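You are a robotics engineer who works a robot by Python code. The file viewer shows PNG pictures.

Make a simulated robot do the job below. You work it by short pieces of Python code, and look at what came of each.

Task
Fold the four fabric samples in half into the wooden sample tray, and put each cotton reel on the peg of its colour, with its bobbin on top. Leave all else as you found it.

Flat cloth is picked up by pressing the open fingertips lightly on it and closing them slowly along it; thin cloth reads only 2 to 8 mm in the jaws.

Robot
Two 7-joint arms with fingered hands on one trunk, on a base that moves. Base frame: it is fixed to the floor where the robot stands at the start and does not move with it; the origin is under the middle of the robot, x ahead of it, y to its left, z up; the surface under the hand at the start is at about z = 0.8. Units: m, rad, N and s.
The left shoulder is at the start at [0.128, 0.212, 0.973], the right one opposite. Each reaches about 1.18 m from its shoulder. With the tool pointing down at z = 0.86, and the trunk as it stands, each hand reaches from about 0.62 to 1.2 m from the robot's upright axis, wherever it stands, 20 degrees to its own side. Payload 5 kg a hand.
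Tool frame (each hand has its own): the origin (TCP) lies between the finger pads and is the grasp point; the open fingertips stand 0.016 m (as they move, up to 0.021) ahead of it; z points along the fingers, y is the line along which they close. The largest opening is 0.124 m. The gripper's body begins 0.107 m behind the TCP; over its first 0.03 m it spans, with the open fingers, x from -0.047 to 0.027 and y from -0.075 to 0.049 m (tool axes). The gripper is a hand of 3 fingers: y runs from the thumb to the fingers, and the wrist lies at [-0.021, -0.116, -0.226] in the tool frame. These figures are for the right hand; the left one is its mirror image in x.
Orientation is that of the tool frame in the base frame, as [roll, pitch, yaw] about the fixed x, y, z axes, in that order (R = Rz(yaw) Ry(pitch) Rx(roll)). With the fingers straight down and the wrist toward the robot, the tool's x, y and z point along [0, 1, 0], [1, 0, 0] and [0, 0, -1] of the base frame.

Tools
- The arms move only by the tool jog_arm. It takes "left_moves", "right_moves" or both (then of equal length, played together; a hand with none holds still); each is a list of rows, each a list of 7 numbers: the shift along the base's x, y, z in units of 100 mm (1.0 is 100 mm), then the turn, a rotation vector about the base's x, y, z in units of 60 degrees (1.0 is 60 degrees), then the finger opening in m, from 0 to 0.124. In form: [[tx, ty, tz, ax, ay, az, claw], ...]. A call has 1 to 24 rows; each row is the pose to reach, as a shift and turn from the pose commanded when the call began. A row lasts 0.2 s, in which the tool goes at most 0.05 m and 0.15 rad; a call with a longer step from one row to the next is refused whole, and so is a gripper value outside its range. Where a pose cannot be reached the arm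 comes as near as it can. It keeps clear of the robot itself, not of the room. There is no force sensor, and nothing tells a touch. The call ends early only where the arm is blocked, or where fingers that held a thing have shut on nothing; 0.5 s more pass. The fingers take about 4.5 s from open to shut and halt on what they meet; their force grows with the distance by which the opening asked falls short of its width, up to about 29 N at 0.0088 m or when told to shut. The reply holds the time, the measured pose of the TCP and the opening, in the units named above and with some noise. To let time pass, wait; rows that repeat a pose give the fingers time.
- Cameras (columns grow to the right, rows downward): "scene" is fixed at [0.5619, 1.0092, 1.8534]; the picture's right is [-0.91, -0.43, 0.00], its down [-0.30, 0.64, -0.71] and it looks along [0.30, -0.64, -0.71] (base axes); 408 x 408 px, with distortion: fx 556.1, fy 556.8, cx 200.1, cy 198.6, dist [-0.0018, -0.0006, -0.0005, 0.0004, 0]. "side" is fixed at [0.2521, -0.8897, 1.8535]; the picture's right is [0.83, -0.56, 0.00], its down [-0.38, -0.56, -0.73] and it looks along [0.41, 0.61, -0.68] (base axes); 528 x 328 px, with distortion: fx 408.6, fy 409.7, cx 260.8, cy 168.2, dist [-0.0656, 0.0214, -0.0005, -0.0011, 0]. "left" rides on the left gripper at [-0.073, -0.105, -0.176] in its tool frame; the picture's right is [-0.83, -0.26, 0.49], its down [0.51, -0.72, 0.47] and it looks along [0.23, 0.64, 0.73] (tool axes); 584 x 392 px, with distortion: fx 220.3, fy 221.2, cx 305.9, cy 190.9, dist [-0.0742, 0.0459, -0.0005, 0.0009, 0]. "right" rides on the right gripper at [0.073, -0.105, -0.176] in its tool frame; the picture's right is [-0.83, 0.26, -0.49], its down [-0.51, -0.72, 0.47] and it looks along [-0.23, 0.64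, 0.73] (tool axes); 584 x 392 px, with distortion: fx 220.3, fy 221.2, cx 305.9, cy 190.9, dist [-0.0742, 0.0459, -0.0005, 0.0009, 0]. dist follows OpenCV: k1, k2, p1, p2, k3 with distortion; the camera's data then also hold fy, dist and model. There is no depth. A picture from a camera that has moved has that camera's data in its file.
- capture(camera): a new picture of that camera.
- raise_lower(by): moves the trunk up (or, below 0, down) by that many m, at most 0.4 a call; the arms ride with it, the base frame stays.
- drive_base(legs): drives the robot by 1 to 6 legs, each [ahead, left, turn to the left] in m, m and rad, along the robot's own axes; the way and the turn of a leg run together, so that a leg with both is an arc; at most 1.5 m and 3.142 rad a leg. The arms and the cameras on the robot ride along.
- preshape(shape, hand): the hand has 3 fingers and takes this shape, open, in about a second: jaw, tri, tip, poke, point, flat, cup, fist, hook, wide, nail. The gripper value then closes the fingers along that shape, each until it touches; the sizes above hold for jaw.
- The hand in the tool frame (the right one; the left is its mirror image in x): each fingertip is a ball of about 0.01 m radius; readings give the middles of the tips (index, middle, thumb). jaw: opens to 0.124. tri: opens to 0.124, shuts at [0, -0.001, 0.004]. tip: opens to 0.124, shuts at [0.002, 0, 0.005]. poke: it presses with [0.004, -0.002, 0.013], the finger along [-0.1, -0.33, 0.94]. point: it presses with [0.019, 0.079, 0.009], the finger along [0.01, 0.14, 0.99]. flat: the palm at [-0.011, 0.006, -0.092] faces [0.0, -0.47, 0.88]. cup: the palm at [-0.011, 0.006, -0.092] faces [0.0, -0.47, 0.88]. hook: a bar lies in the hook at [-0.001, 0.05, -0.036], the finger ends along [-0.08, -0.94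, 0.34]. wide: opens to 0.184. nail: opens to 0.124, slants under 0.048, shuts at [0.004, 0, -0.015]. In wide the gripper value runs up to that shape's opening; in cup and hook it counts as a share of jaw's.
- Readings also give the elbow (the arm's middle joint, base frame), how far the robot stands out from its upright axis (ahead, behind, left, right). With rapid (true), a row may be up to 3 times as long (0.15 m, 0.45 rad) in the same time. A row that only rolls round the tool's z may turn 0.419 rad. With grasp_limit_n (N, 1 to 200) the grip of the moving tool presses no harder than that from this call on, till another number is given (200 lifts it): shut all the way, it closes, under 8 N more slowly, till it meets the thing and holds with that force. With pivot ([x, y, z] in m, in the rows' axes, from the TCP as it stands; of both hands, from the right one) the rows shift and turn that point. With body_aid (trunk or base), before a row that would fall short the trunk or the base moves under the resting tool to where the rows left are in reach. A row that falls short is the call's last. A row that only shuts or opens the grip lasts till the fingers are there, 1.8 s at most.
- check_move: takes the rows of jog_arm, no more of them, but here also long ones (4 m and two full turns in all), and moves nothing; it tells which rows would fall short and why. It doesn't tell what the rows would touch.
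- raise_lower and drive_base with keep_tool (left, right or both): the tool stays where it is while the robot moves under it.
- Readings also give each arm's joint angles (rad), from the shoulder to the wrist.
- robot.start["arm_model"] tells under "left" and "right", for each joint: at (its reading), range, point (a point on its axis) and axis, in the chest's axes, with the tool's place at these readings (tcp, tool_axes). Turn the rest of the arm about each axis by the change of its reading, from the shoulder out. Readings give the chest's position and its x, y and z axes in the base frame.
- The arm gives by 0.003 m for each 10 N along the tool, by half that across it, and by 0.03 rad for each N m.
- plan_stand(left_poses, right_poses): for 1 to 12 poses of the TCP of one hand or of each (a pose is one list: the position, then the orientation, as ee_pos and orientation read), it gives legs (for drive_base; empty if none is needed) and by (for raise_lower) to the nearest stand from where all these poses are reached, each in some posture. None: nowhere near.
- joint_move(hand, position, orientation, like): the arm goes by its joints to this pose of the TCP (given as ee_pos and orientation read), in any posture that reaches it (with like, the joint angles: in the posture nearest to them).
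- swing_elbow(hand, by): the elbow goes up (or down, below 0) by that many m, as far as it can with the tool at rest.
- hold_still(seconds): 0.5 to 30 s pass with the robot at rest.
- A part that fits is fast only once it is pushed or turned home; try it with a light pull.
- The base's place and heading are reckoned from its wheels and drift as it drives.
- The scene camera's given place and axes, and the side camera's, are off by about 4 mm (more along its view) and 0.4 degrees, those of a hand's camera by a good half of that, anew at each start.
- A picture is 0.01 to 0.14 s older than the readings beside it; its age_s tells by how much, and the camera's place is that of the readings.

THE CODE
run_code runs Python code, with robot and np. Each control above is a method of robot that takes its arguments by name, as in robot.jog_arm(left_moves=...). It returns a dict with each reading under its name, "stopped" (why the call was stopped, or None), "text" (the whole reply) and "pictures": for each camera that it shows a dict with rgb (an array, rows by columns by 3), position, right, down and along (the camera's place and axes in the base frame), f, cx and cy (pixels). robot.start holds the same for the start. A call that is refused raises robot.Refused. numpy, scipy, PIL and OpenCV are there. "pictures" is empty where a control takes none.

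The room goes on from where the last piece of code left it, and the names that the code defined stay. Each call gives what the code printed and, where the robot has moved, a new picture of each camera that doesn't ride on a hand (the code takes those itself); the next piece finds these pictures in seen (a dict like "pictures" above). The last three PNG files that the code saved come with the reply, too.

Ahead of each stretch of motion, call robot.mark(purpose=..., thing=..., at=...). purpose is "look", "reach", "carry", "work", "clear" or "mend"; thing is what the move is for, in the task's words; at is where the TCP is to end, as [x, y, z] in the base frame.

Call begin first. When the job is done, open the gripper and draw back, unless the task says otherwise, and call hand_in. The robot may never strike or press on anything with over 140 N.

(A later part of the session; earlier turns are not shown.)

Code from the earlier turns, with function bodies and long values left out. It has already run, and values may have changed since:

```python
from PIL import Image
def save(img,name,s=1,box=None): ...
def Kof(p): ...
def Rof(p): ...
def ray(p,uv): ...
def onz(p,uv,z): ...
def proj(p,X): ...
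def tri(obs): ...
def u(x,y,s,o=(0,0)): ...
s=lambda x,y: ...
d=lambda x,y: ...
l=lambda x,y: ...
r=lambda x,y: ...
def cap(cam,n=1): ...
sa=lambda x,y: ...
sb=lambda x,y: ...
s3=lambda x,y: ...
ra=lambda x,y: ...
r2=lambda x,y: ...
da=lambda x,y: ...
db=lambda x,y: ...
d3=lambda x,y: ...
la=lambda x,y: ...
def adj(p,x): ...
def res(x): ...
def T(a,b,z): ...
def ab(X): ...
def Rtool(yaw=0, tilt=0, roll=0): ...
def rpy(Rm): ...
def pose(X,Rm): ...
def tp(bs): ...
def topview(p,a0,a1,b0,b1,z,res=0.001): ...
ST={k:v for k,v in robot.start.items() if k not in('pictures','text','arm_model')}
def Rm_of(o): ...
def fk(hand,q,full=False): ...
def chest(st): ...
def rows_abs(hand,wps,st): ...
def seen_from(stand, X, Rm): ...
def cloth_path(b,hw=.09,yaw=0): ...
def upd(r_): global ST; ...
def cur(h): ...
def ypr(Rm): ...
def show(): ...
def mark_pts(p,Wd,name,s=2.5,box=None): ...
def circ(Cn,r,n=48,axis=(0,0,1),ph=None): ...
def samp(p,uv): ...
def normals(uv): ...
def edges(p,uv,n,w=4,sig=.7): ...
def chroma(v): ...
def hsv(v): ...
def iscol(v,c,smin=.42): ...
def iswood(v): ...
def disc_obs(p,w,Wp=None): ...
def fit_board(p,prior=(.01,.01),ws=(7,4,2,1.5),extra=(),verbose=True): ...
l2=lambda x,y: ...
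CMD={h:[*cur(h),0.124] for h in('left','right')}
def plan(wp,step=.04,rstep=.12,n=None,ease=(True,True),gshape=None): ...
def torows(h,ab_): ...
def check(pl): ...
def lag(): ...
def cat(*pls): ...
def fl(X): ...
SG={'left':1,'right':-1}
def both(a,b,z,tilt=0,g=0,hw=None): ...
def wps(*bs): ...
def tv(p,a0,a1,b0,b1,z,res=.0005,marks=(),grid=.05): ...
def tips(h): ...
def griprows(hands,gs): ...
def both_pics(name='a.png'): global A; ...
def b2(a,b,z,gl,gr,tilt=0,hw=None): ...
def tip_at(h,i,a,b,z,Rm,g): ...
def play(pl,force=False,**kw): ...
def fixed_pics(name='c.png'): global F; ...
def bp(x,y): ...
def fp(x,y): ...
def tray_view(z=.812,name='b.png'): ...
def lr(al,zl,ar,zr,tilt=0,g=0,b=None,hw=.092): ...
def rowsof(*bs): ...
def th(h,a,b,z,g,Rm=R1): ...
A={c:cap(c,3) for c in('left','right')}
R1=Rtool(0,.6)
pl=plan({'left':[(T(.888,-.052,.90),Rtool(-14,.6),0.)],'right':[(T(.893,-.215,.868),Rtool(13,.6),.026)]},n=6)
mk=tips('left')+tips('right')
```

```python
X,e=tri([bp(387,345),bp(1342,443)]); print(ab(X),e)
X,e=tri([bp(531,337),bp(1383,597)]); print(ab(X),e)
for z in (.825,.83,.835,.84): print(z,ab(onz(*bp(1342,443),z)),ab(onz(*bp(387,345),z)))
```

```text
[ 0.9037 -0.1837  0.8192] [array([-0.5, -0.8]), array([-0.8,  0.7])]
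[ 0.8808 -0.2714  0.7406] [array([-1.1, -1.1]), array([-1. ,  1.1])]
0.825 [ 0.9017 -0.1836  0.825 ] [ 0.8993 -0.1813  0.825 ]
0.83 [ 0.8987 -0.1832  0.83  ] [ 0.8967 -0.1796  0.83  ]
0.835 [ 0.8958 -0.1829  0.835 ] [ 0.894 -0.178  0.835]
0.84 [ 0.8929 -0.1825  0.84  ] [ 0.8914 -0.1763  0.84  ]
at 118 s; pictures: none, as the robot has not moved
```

```python
Rr=Rtool(13,.6)
pl=plan({'right':[(T(.888,-.194,.852),Rr,.026),(T(.887,-.192,.8187),Rr,.026)]},n=6)
play(pl); print(lag()); both_pics('b.png')
play(griprows(['right'],[0,0]),force=True); show(); print(lag()); both_pics()
```

```text
{'left': array([-0.7,  0.3,  1.2]), 'right': array([-0.1, -0.5,  2.2])}
left abz [ 0.8872 -0.0521  0.901 ] yaw,tilt,roll [-13.79   0.49   0.  ] grip 0.0 elbow [0.597 0.396 1.064] q [2.491, 0.003, -1.504, 1.218, 1.178, -1.335, 1.018]
    tips [[-0.008, 0.0012, 0.0038], [0.0149, 0.0034, 0.0043], [0.0015, -0.0077, 0.0032]]
right abz [ 0.8872 -0.1924  0.8211] yaw,tilt,roll [12.8   0.61  0.  ] grip 0.0 elbow [ 0.379 -0.402  0.938] q [2.108, 1.091, -1.147, 1.59, 1.321, -1.187, 0.26]
    tips [[0.0108, 0.0054, 0.0059], [-0.0167, -0.0036, 0.0018], [-0.0004, -0.0105, 0.0041]]
t 122.0 stopped None base [0.0687, 0.2061, -0.299] chest [0.1728, 0.1745, 0.9849]
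{'left': array([-0.8, -0.1,  1. ]), 'right': array([ 0.2, -0.4,  2.4])}
at 122 s; pictures: scene, side, b.png, a.png
```

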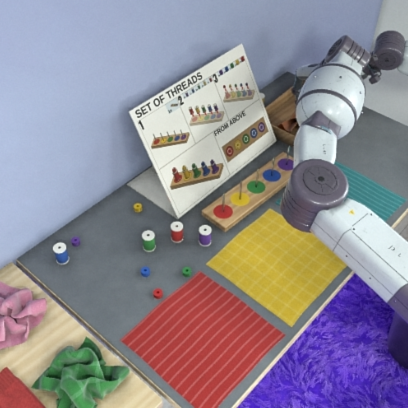

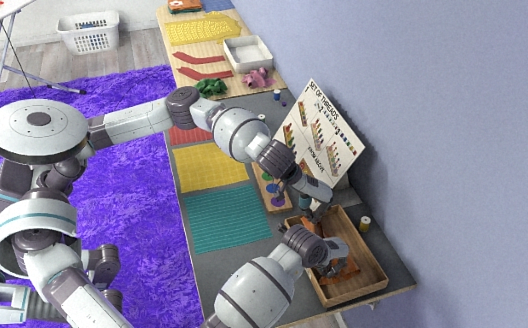

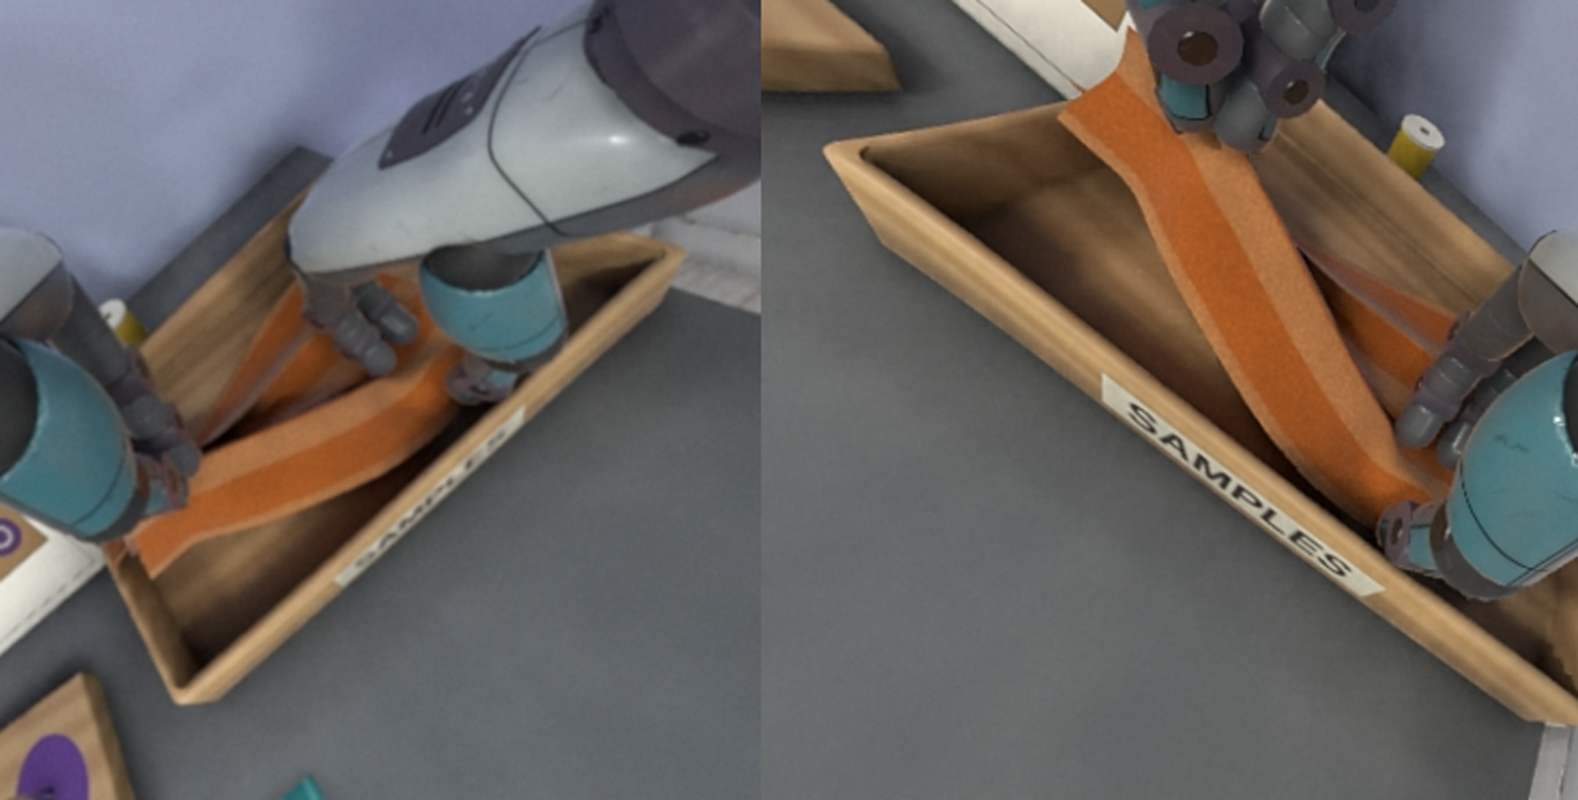

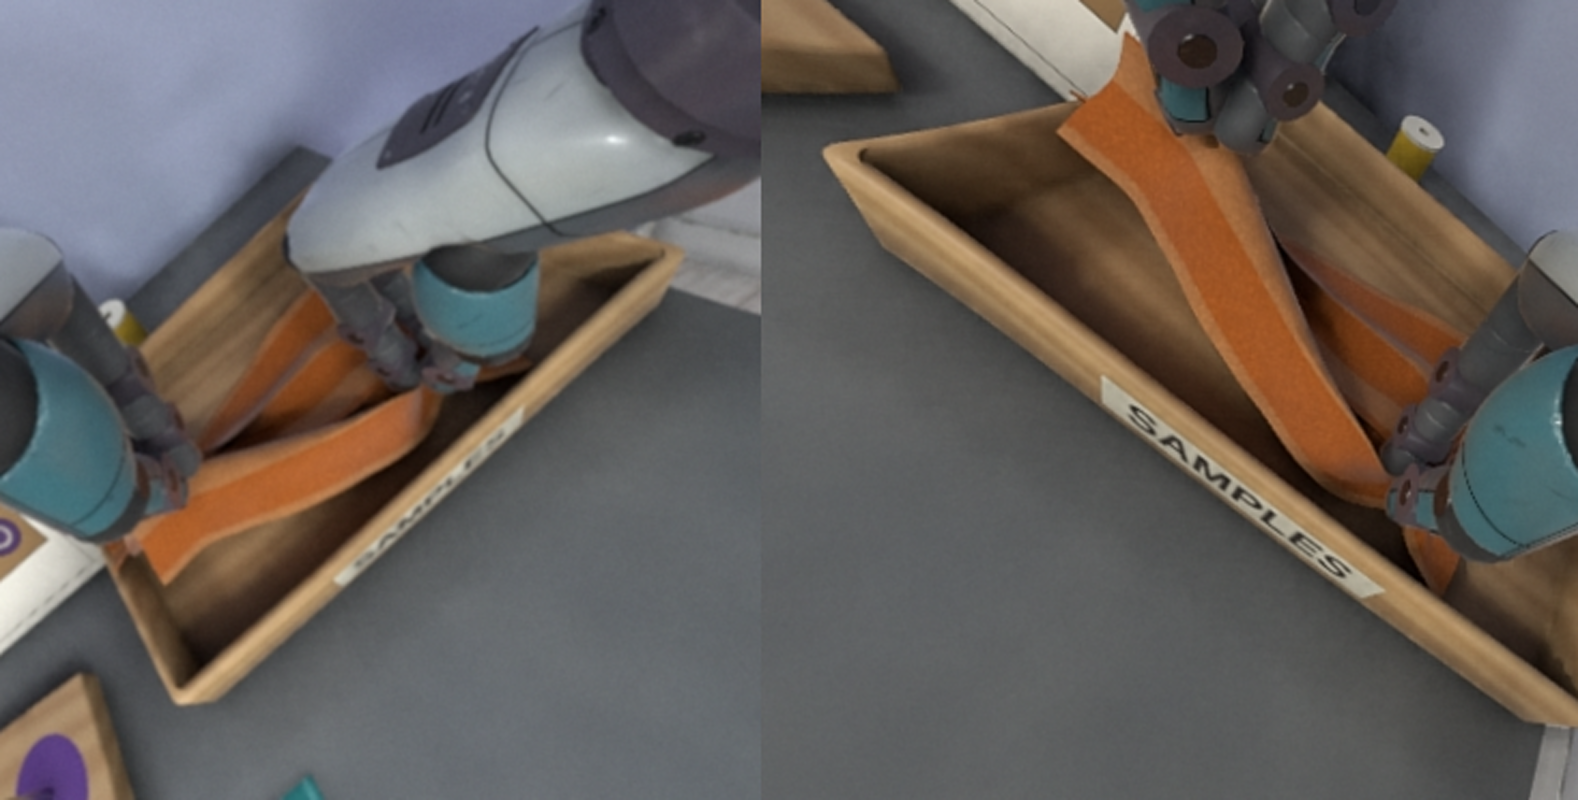

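```python
pl=plan({'right':[(T(.888,-.198,.85),Rr,0.),(T(.888,-.214,.90),Rtool(11,.6),0.)]},step=.014)
try: play(pl)
except RuntimeError as e: print(e)
show(); print(lag()); both_pics()
```

```text
left abz [ 0.8874 -0.0523  0.9007] yaw,tilt,roll [-13.79   0.49  -0.11] grip 0.0 elbow [0.597 0.396 1.064] q [2.492, 0.003, -1.504, 1.218, 1.178, -1.337, 1.019]
    tips [[-0.008, 0.0012, 0.0038], [0.0149, 0.0034, 0.0043], [0.0015, -0.0077, 0.0032]]
right abz [ 0.8883 -0.2135  0.8999] yaw,tilt,roll [11.08  0.66  0.23] grip 0.0 elbow [ 0.387 -0.399  0.965] q [2.217, 1.075, -1.119, 1.525, 1.361, -1.302, 0.232]
    tips [[0.0108, 0.0054, 0.0059], [-0.0162, -0.0029, 0.0031], [0.0006, -0.01, 0.0043]]
t 124.6 stopped None base [0.0687, 0.2061, -0.299] chest [0.1732, 0.1743, 0.9845]
{'left': array([-0.6, -0.3,  0.7]), 'right': array([ 0.3,  0.5, -0.1])}
at 125 s; pictures: scene, side, a.png
```

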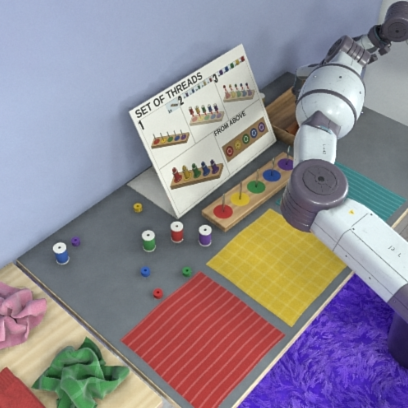

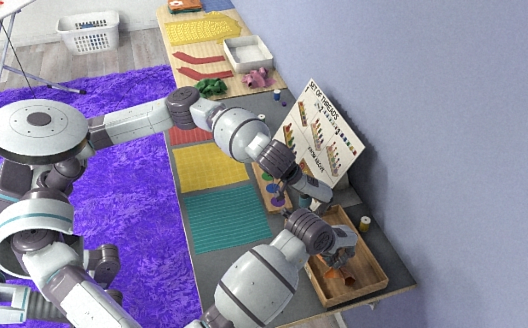

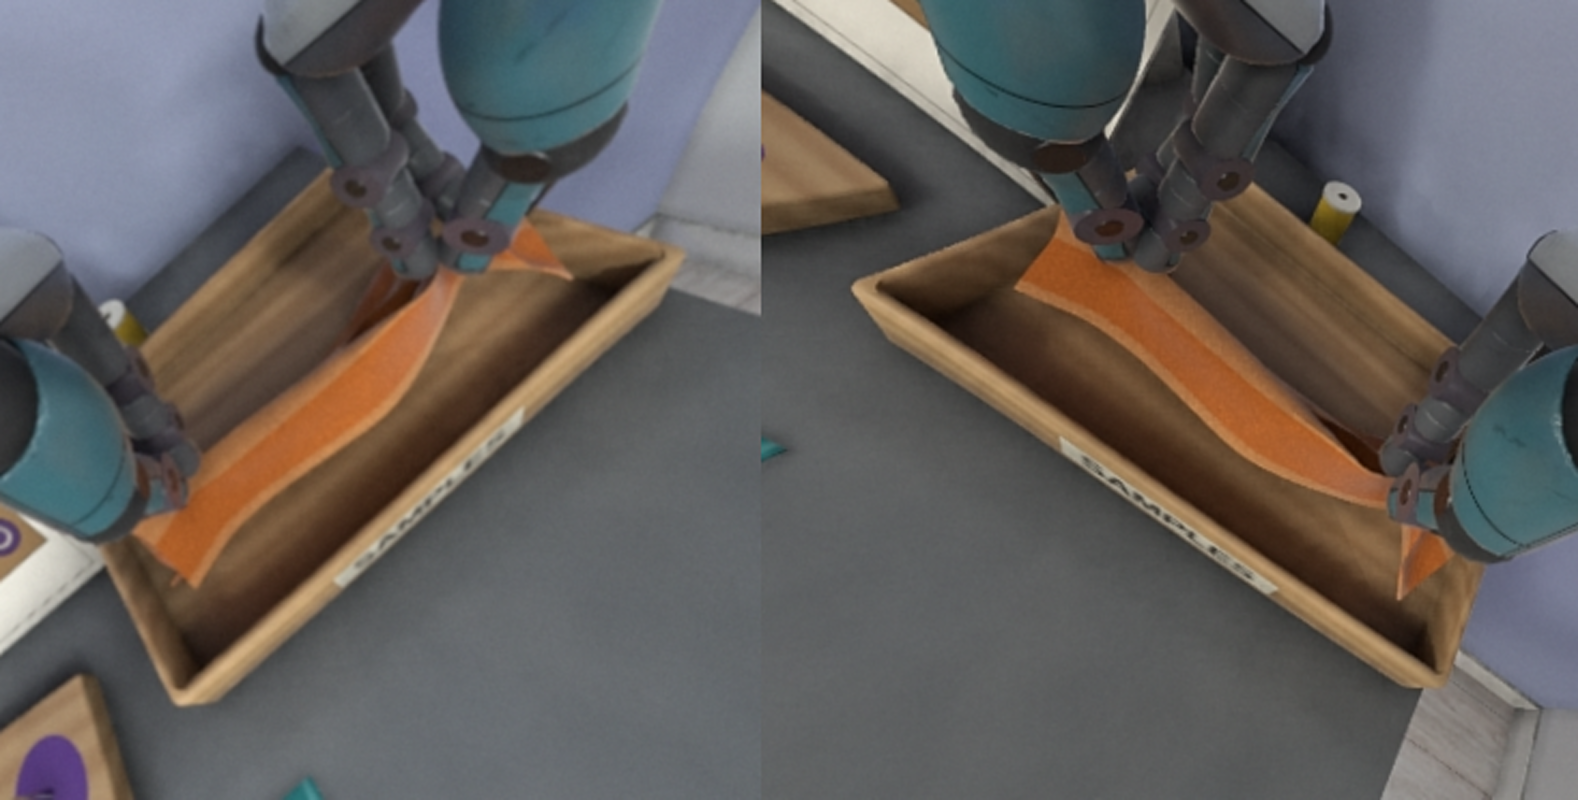

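```python
def yw(a,b,z,hw=.081,yl=-13,yr=11,tilt=.6,g=0.): return {'left':(T(a,b+hw,z),Rtool(yl,tilt),g),'right':(T(a,b-hw,z),Rtool(yr,tilt),g)}
robot.mark(purpose='mend',thing='orange fabric sample (lay it flat to refold it)',at=fl(T(.57,-.23,.84)))
pl=plan(wps(yw(.885,-.135,1.0),yw(.86,-.14,1.075),yw(.79,-.147,1.08)),step=.027); print(len(pl['left']))
play(pl); show(); print(lag()); both_pics(); fixed_pics()
```

```text
12
left abz [ 0.7891 -0.0658  1.0807] yaw,tilt,roll [-13.21   0.61   0.17] grip 0.0 elbow [0.561 0.387 1.175] q [2.73, -0.017, -1.4, 1.264, 1.354, -1.536, 1.063]
    tips [[-0.008, 0.0012, 0.0038], [0.0149, 0.0034, 0.0043], [0.0015, -0.0077, 0.0032]]
right abz [ 0.7901 -0.2278  1.0798] yaw,tilt,roll [11.08  0.78  0.29] grip 0.0 elbow [ 0.363 -0.41   1.024] q [2.445, 1.117, -1.019, 1.58, 1.468, -1.613, 0.251]
    tips [[0.0108, 0.0054, 0.0059], [-0.0162, -0.0029, 0.0031], [0.0006, -0.01, 0.0043]]
t 127.9 stopped None base [0.0687, 0.2061, -0.299] chest [0.1731, 0.1744, 0.9851]
{'left': array([-0.9,  0.2,  0.7]), 'right': array([ 0.1,  0.2, -0.2])}
at 129 s; pictures: scene, side, a.png, c.png
```

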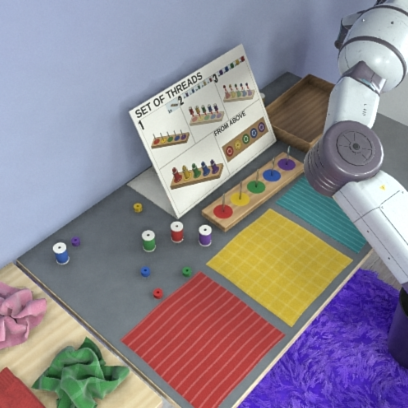

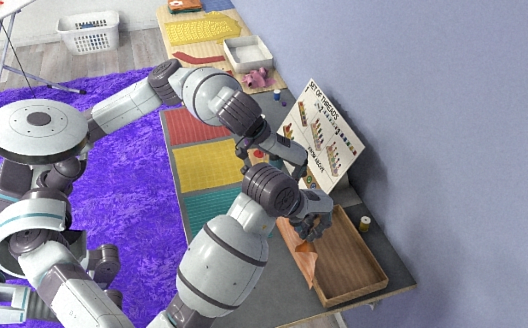

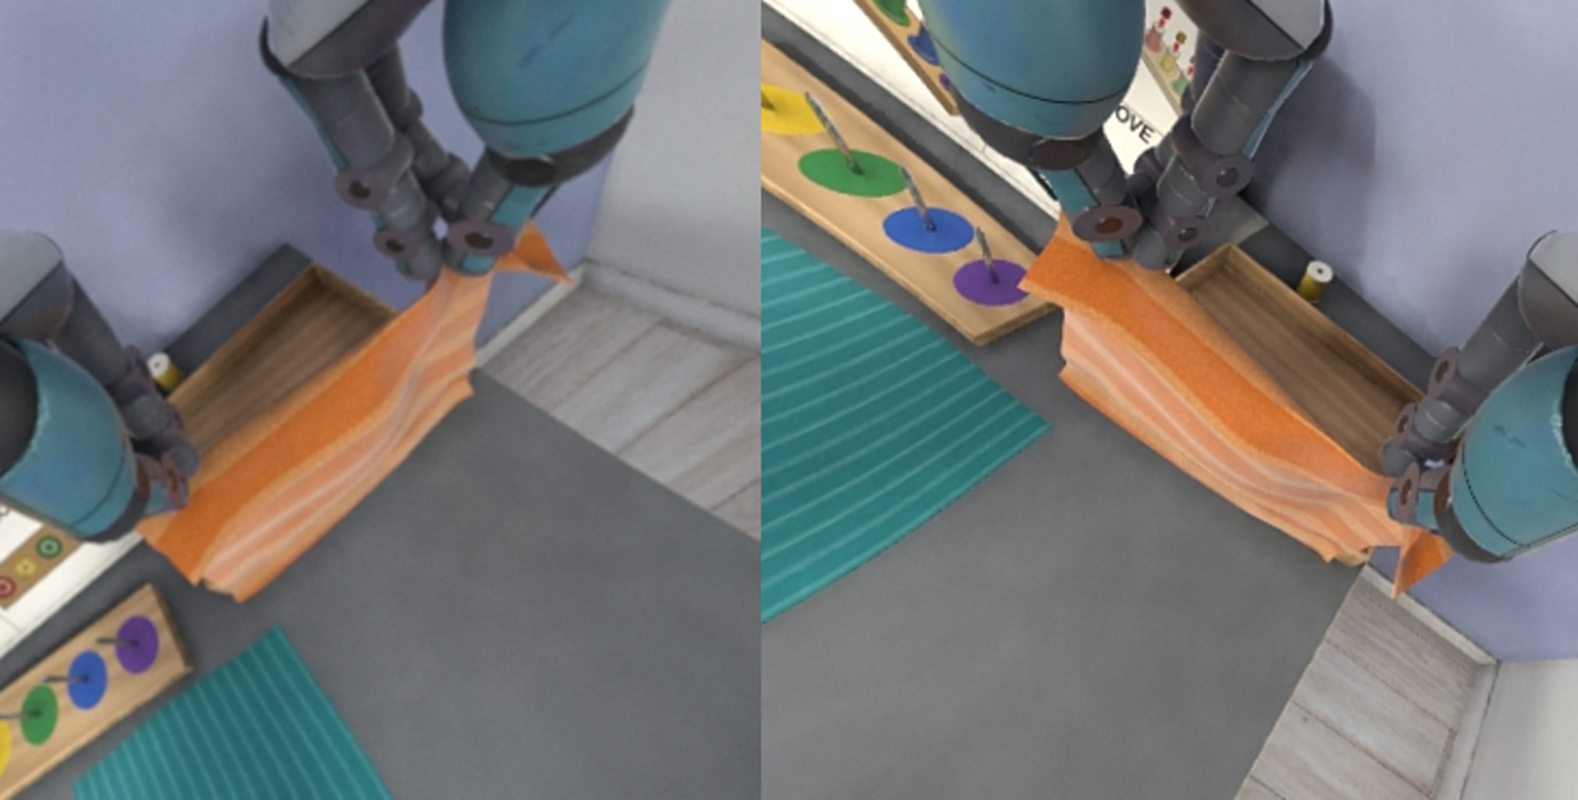

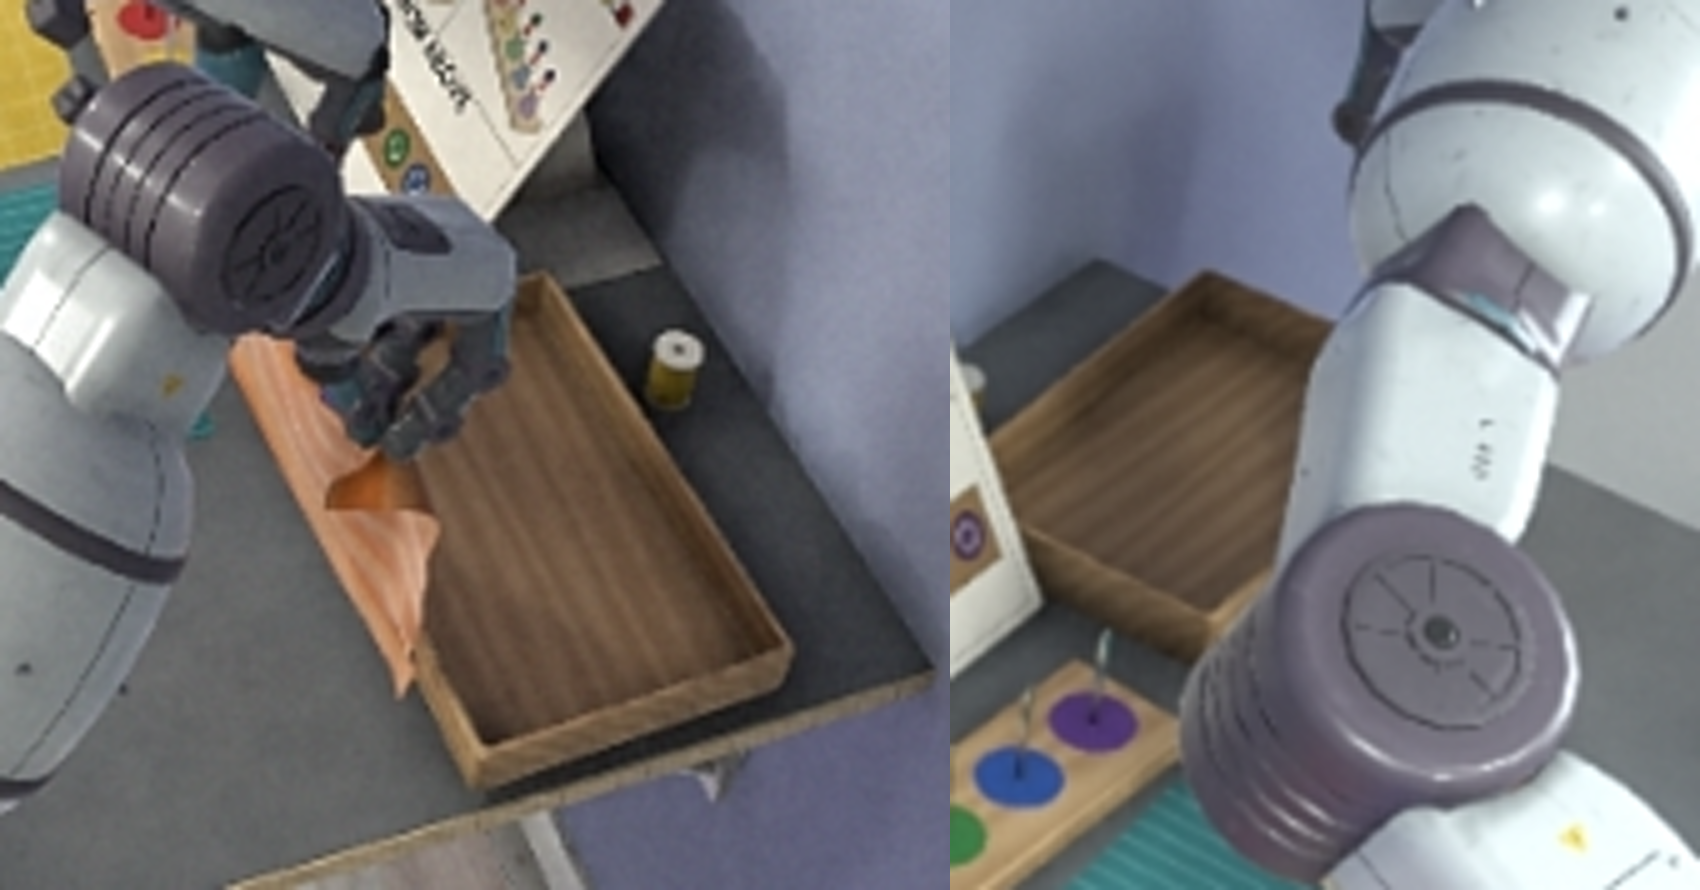

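```python
bm=-.147
pl=plan(wps(yw(.797,bm,1.035),yw(.772,bm,1.005),yw(.69,bm,.928),yw(.605,bm,.858),yw(.578,bm,.84)),step=.022); print(len(pl['left']))
play(pl); show(); print(lag()); both_pics()
def table_view(b0,name='b.png'):
    mk=tips('left')+tips('right')
    Image.fromarray(np.hstack([tv(A[c],.49,.83,b0-.17,b0+.17,.8035,res=.00045,marks=mk) for c in('left','right')])).save(name)
table_view(-.16); save(cap('side')['rgb'],'c.png',10,(195,225,315,328))
```

```text
18
left abz [ 0.5769 -0.0659  0.8404] yaw,tilt,roll [-13.21   0.49   0.29] grip 0.0 elbow [0.592 0.405 1.094] q [2.567, 0.021, -1.56, 1.967, 1.173, -1.588, 1.726]
    tips [[-0.008, 0.0012, 0.0038], [0.0149, 0.0034, 0.0043], [0.0015, -0.0077, 0.0032]]
right abz [ 0.5779 -0.228   0.8398] yaw,tilt,roll [11.2   0.78  0.29] grip 0.0 elbow [ 0.075 -0.47   0.993] q [2.135, 1.766, -1.18, 2.29, 1.51, -1.098, 0.394]
    tips [[0.0104, 0.0057, 0.0059], [-0.0162, -0.0029, 0.0031], [0.0006, -0.01, 0.0043]]
t 134.7 stopped None base [0.0686, 0.2061, -0.299] chest [0.174, 0.1744, 0.9823]
{'left': array([-1.1,  0.1,  0.4]), 'right': array([-0.1, -0. , -0.2])}
at 135 s; pictures: scene, side, a.png, b.png, c.png
```

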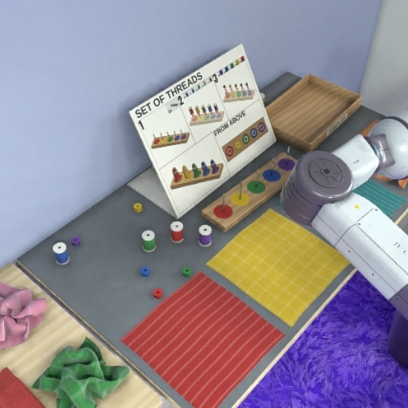

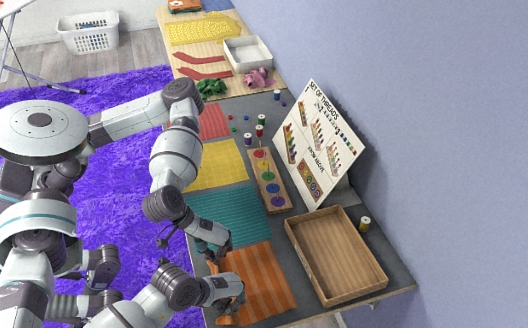

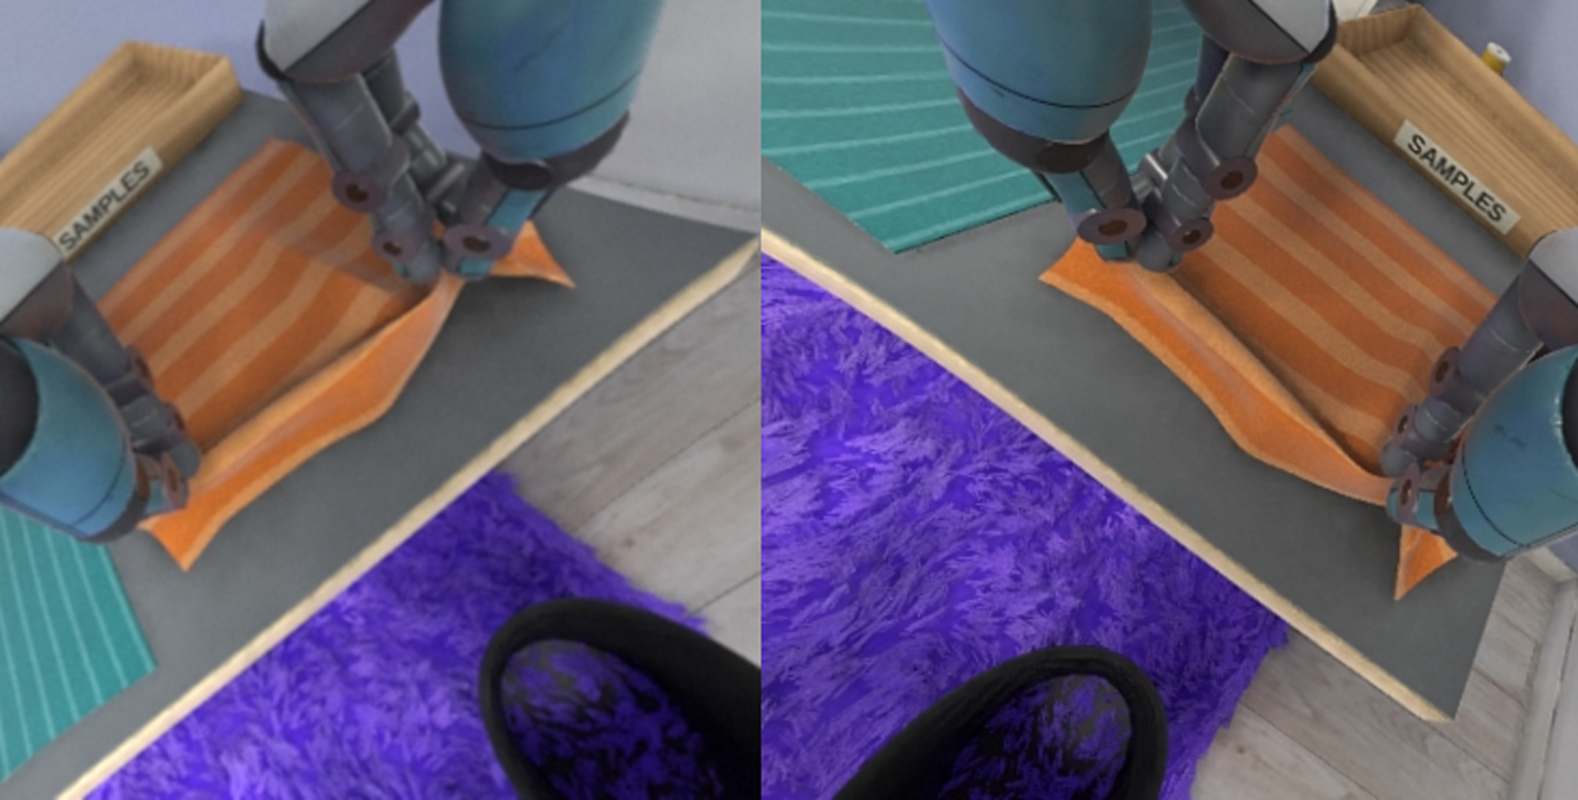

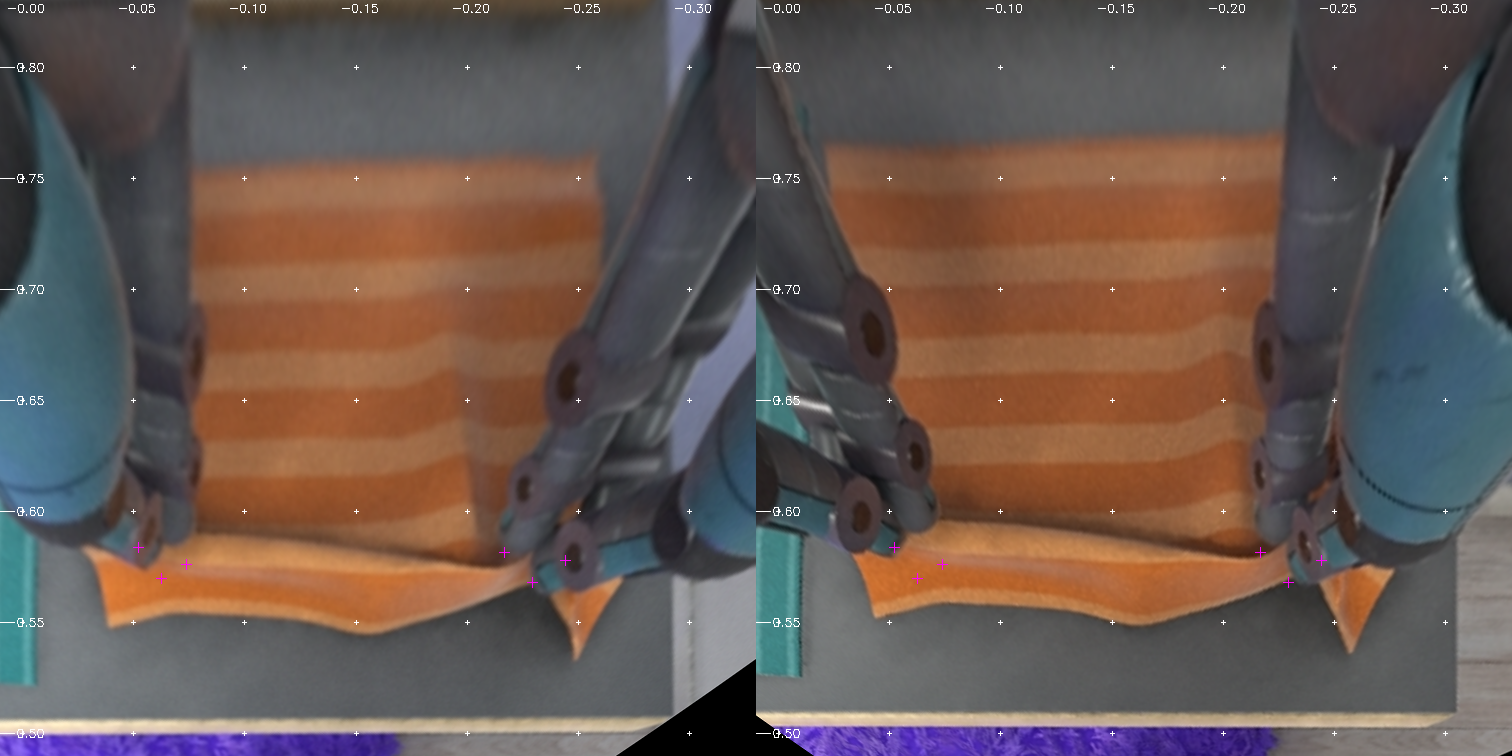

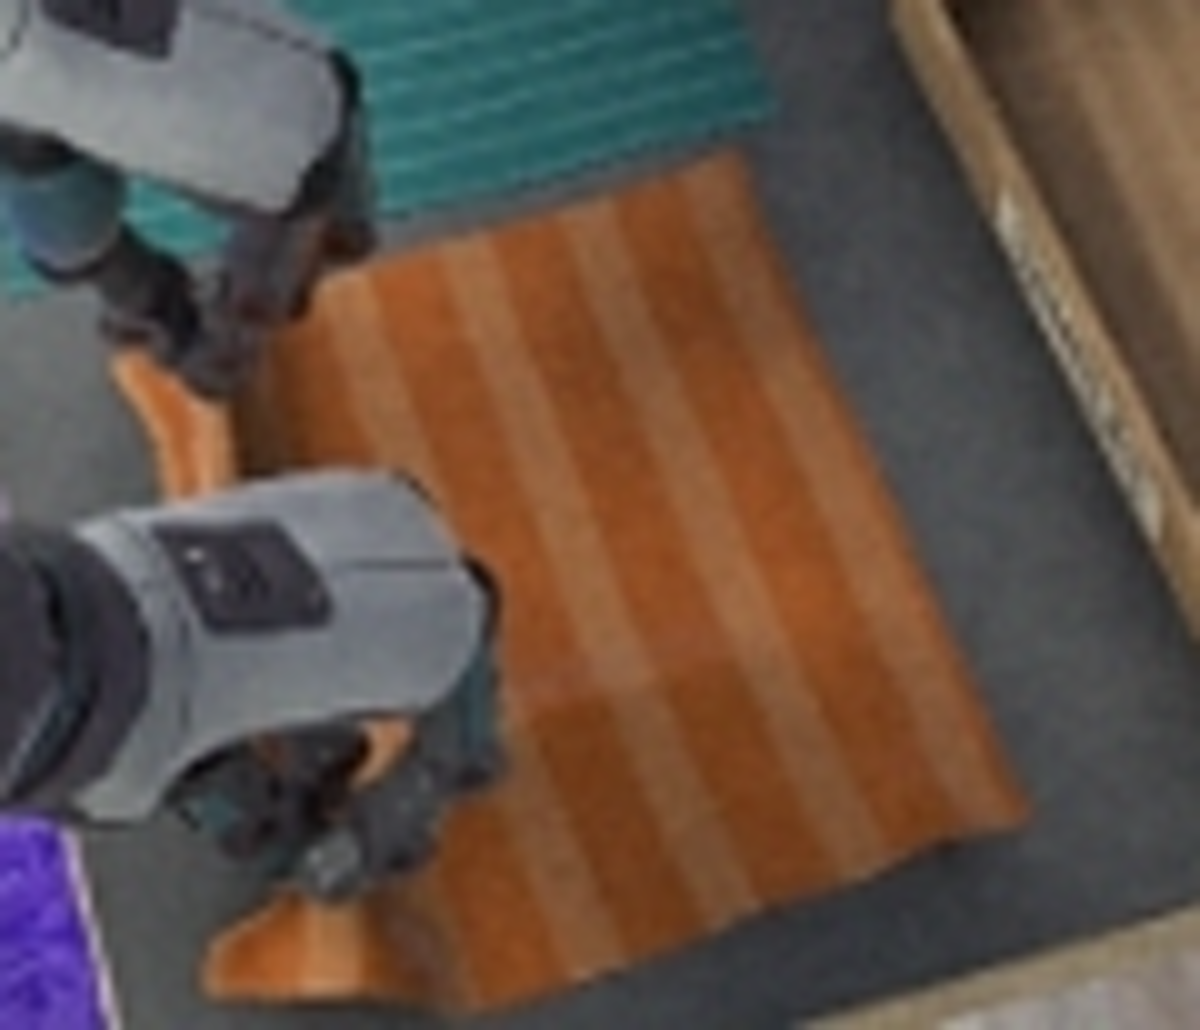

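```python
pl=plan(wps(yw(.575,bm,.832)),n=2); 
pl={h:pl[h]+[(pl[h][-1][0],pl[h][-1][1],.033)] for h in pl}
play(pl); print(ST['left_grip_width'],ST['right_grip_width'])
robot.mark(purpose='reach',thing='orange fabric sample (middle line)',at=fl(T(.643,-.237,.815)))
pl=plan(wps(yw(.578,bm,.86,g=.033),{'left':(T(.639,-.056,.85),Rtool(0,.6),.033),'right':(T(.643,-.236,.85),Rtool(0,.6),.033)}),step=.018)
play(pl); show(); print(lag()); both_pics(); table_view(-.16)
```

```text
0.0301 0.0353
left abz [ 0.6378 -0.0562  0.8511] yaw,tilt,roll [0.02 0.49 0.4 ] grip 0.0304 elbow [0.591 0.401 1.095] q [2.564, 0.012, -1.571, 1.833, 1.19, -1.669, 1.796]
    tips [[-0.0094, 0.0264, 0.0055], [0.0162, 0.0262, 0.0052], [0.0, -0.0284, 0.0038]]
right abz [ 0.6431 -0.2357  0.8504] yaw,tilt,roll [0.08 0.38 0.4 ] grip 0.0353 elbow [ 0.149 -0.473  0.983] q [2.096, 1.609, -1.117, 2.187, 1.356, -1.222, 0.627]
    tips [[0.0076, 0.0257, 0.0047], [-0.0163, 0.0271, 0.0052], [0.0004, -0.0278, 0.0027]]
t 138.1 stopped None base [0.0686, 0.206, -0.299] chest [0.1732, 0.1748, 0.9844]
{'left': array([-1.2, -0.2,  1.1]), 'right': array([0.1, 0.3, 0.4])}
at 138 s; pictures: scene, side, a.png, b.png
```

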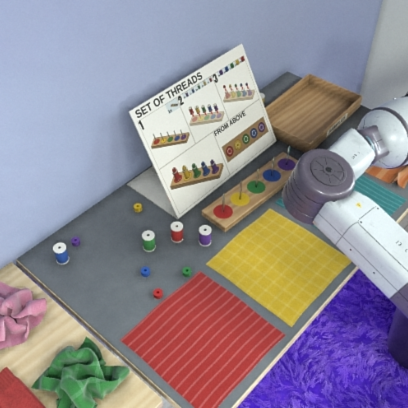

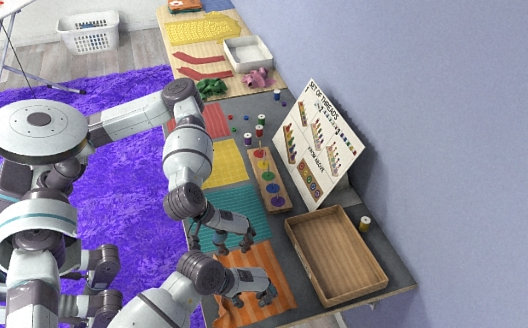

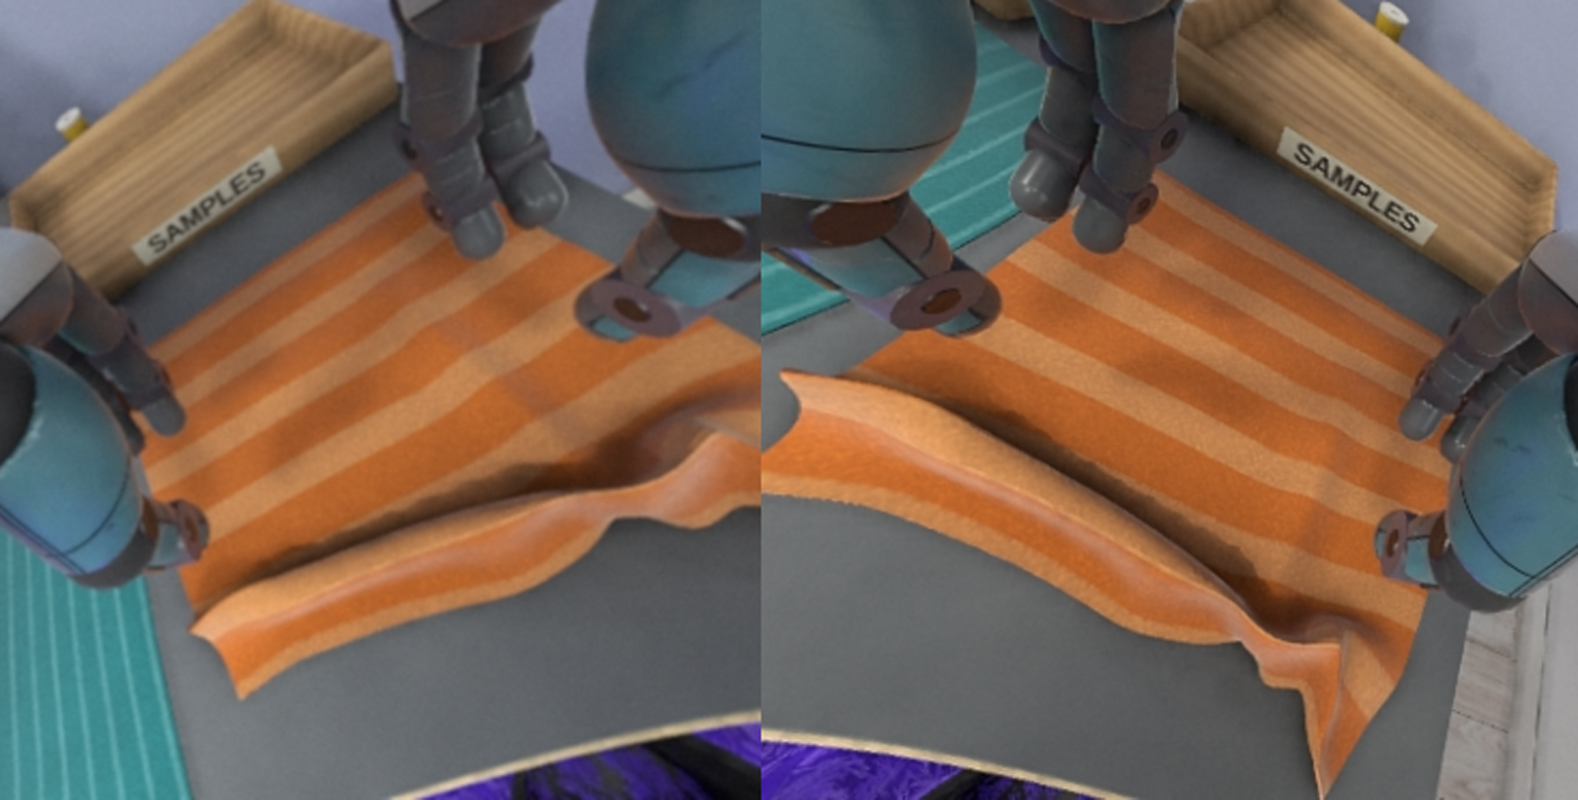

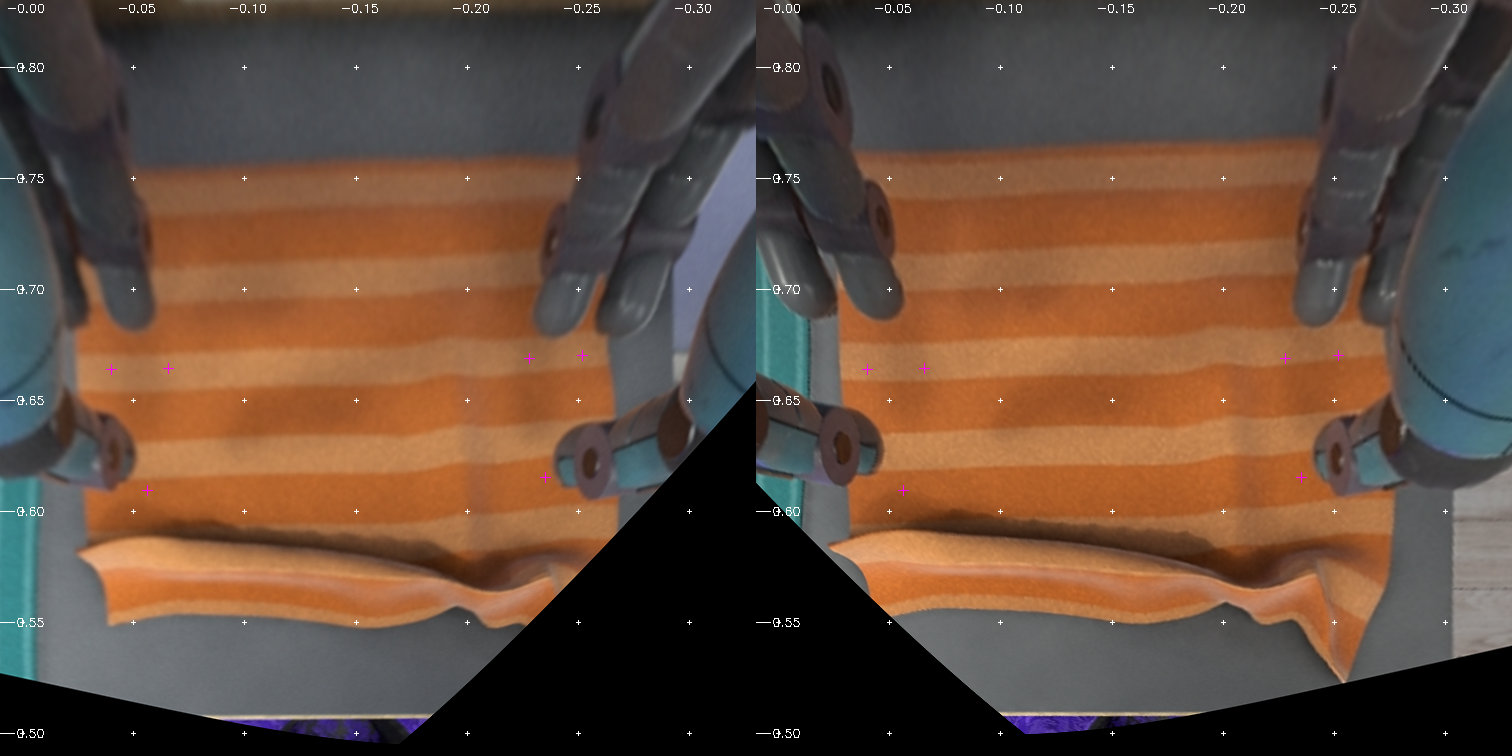

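```python
for h in SG: CMD[h][:2]=cur(h)
def mid(al,ar,b,z,g,tilt=.6,hw=.09,zr=None): return {'left':(T(al,b+hw,z),Rtool(0,tilt),g),'right':(T(ar,b-hw,z if zr is None else zr),Rtool(0,tilt),g)}
pl=plan(wps(mid(.633,.641,-.148,.8142,.034)),n=5); play(pl); print(lag()); both_pics(); table_view(-.16)
play(griprows(SG,[.011]),force=True); show(); print(lag()); both_pics()
```

```text
{'left': array([-0.1,  0.6,  2. ]), 'right': array([-0.6, -0.2,  1.9])}
STOPPED stopped in row 1 (left hand): the held thing left the tool; the commanded pose is now the measured one
left abz [ 0.6333 -0.0571  0.8157] yaw,tilt,roll [ 0.02  0.49 -0.23] grip 0.0123 elbow [0.595 0.399 1.079] q [2.534, 0.009, -1.616, 1.859, 1.15, -1.641, 1.845]
    tips [[-0.0072, 0.0146, 0.0051], [0.0155, 0.0153, 0.005], [0.0007, -0.0164, 0.0021]]
right abz [ 0.6406 -0.2381  0.8166] yaw,tilt,roll [ 0.08  0.78 -0.11] grip 0.0032 elbow [ 0.138 -0.473  0.984] q [2.046, 1.634, -1.152, 2.21, 1.297, -1.147, 0.648]
    tips [[0.0089, 0.0087, 0.0047], [-0.0152, 0.009, 0.0039], [-0.0001, -0.0109, 0.0028]]
t 141.7 stopped stopped in row 1 (left hand): the held thing left the tool; the commanded pose is now the measured one base [0.0687, 0.206, -0.299] chest [0.1734, 0.1746, 0.9836]
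Traceback (most recent call last):
  File "code67", line 5, in <module>
    play(griprows(SG,[.011]),force=True); show(); print(lag()); both_pics()
    ~~~~^^^^^^^^^^^^^^^^^^^^^^^^^^^^^^^^
  File "code42", line 14, in play
    raise RuntimeError('stopped')
RuntimeError: stopped
at 142 s; pictures: scene, side, a.png, b.png
```

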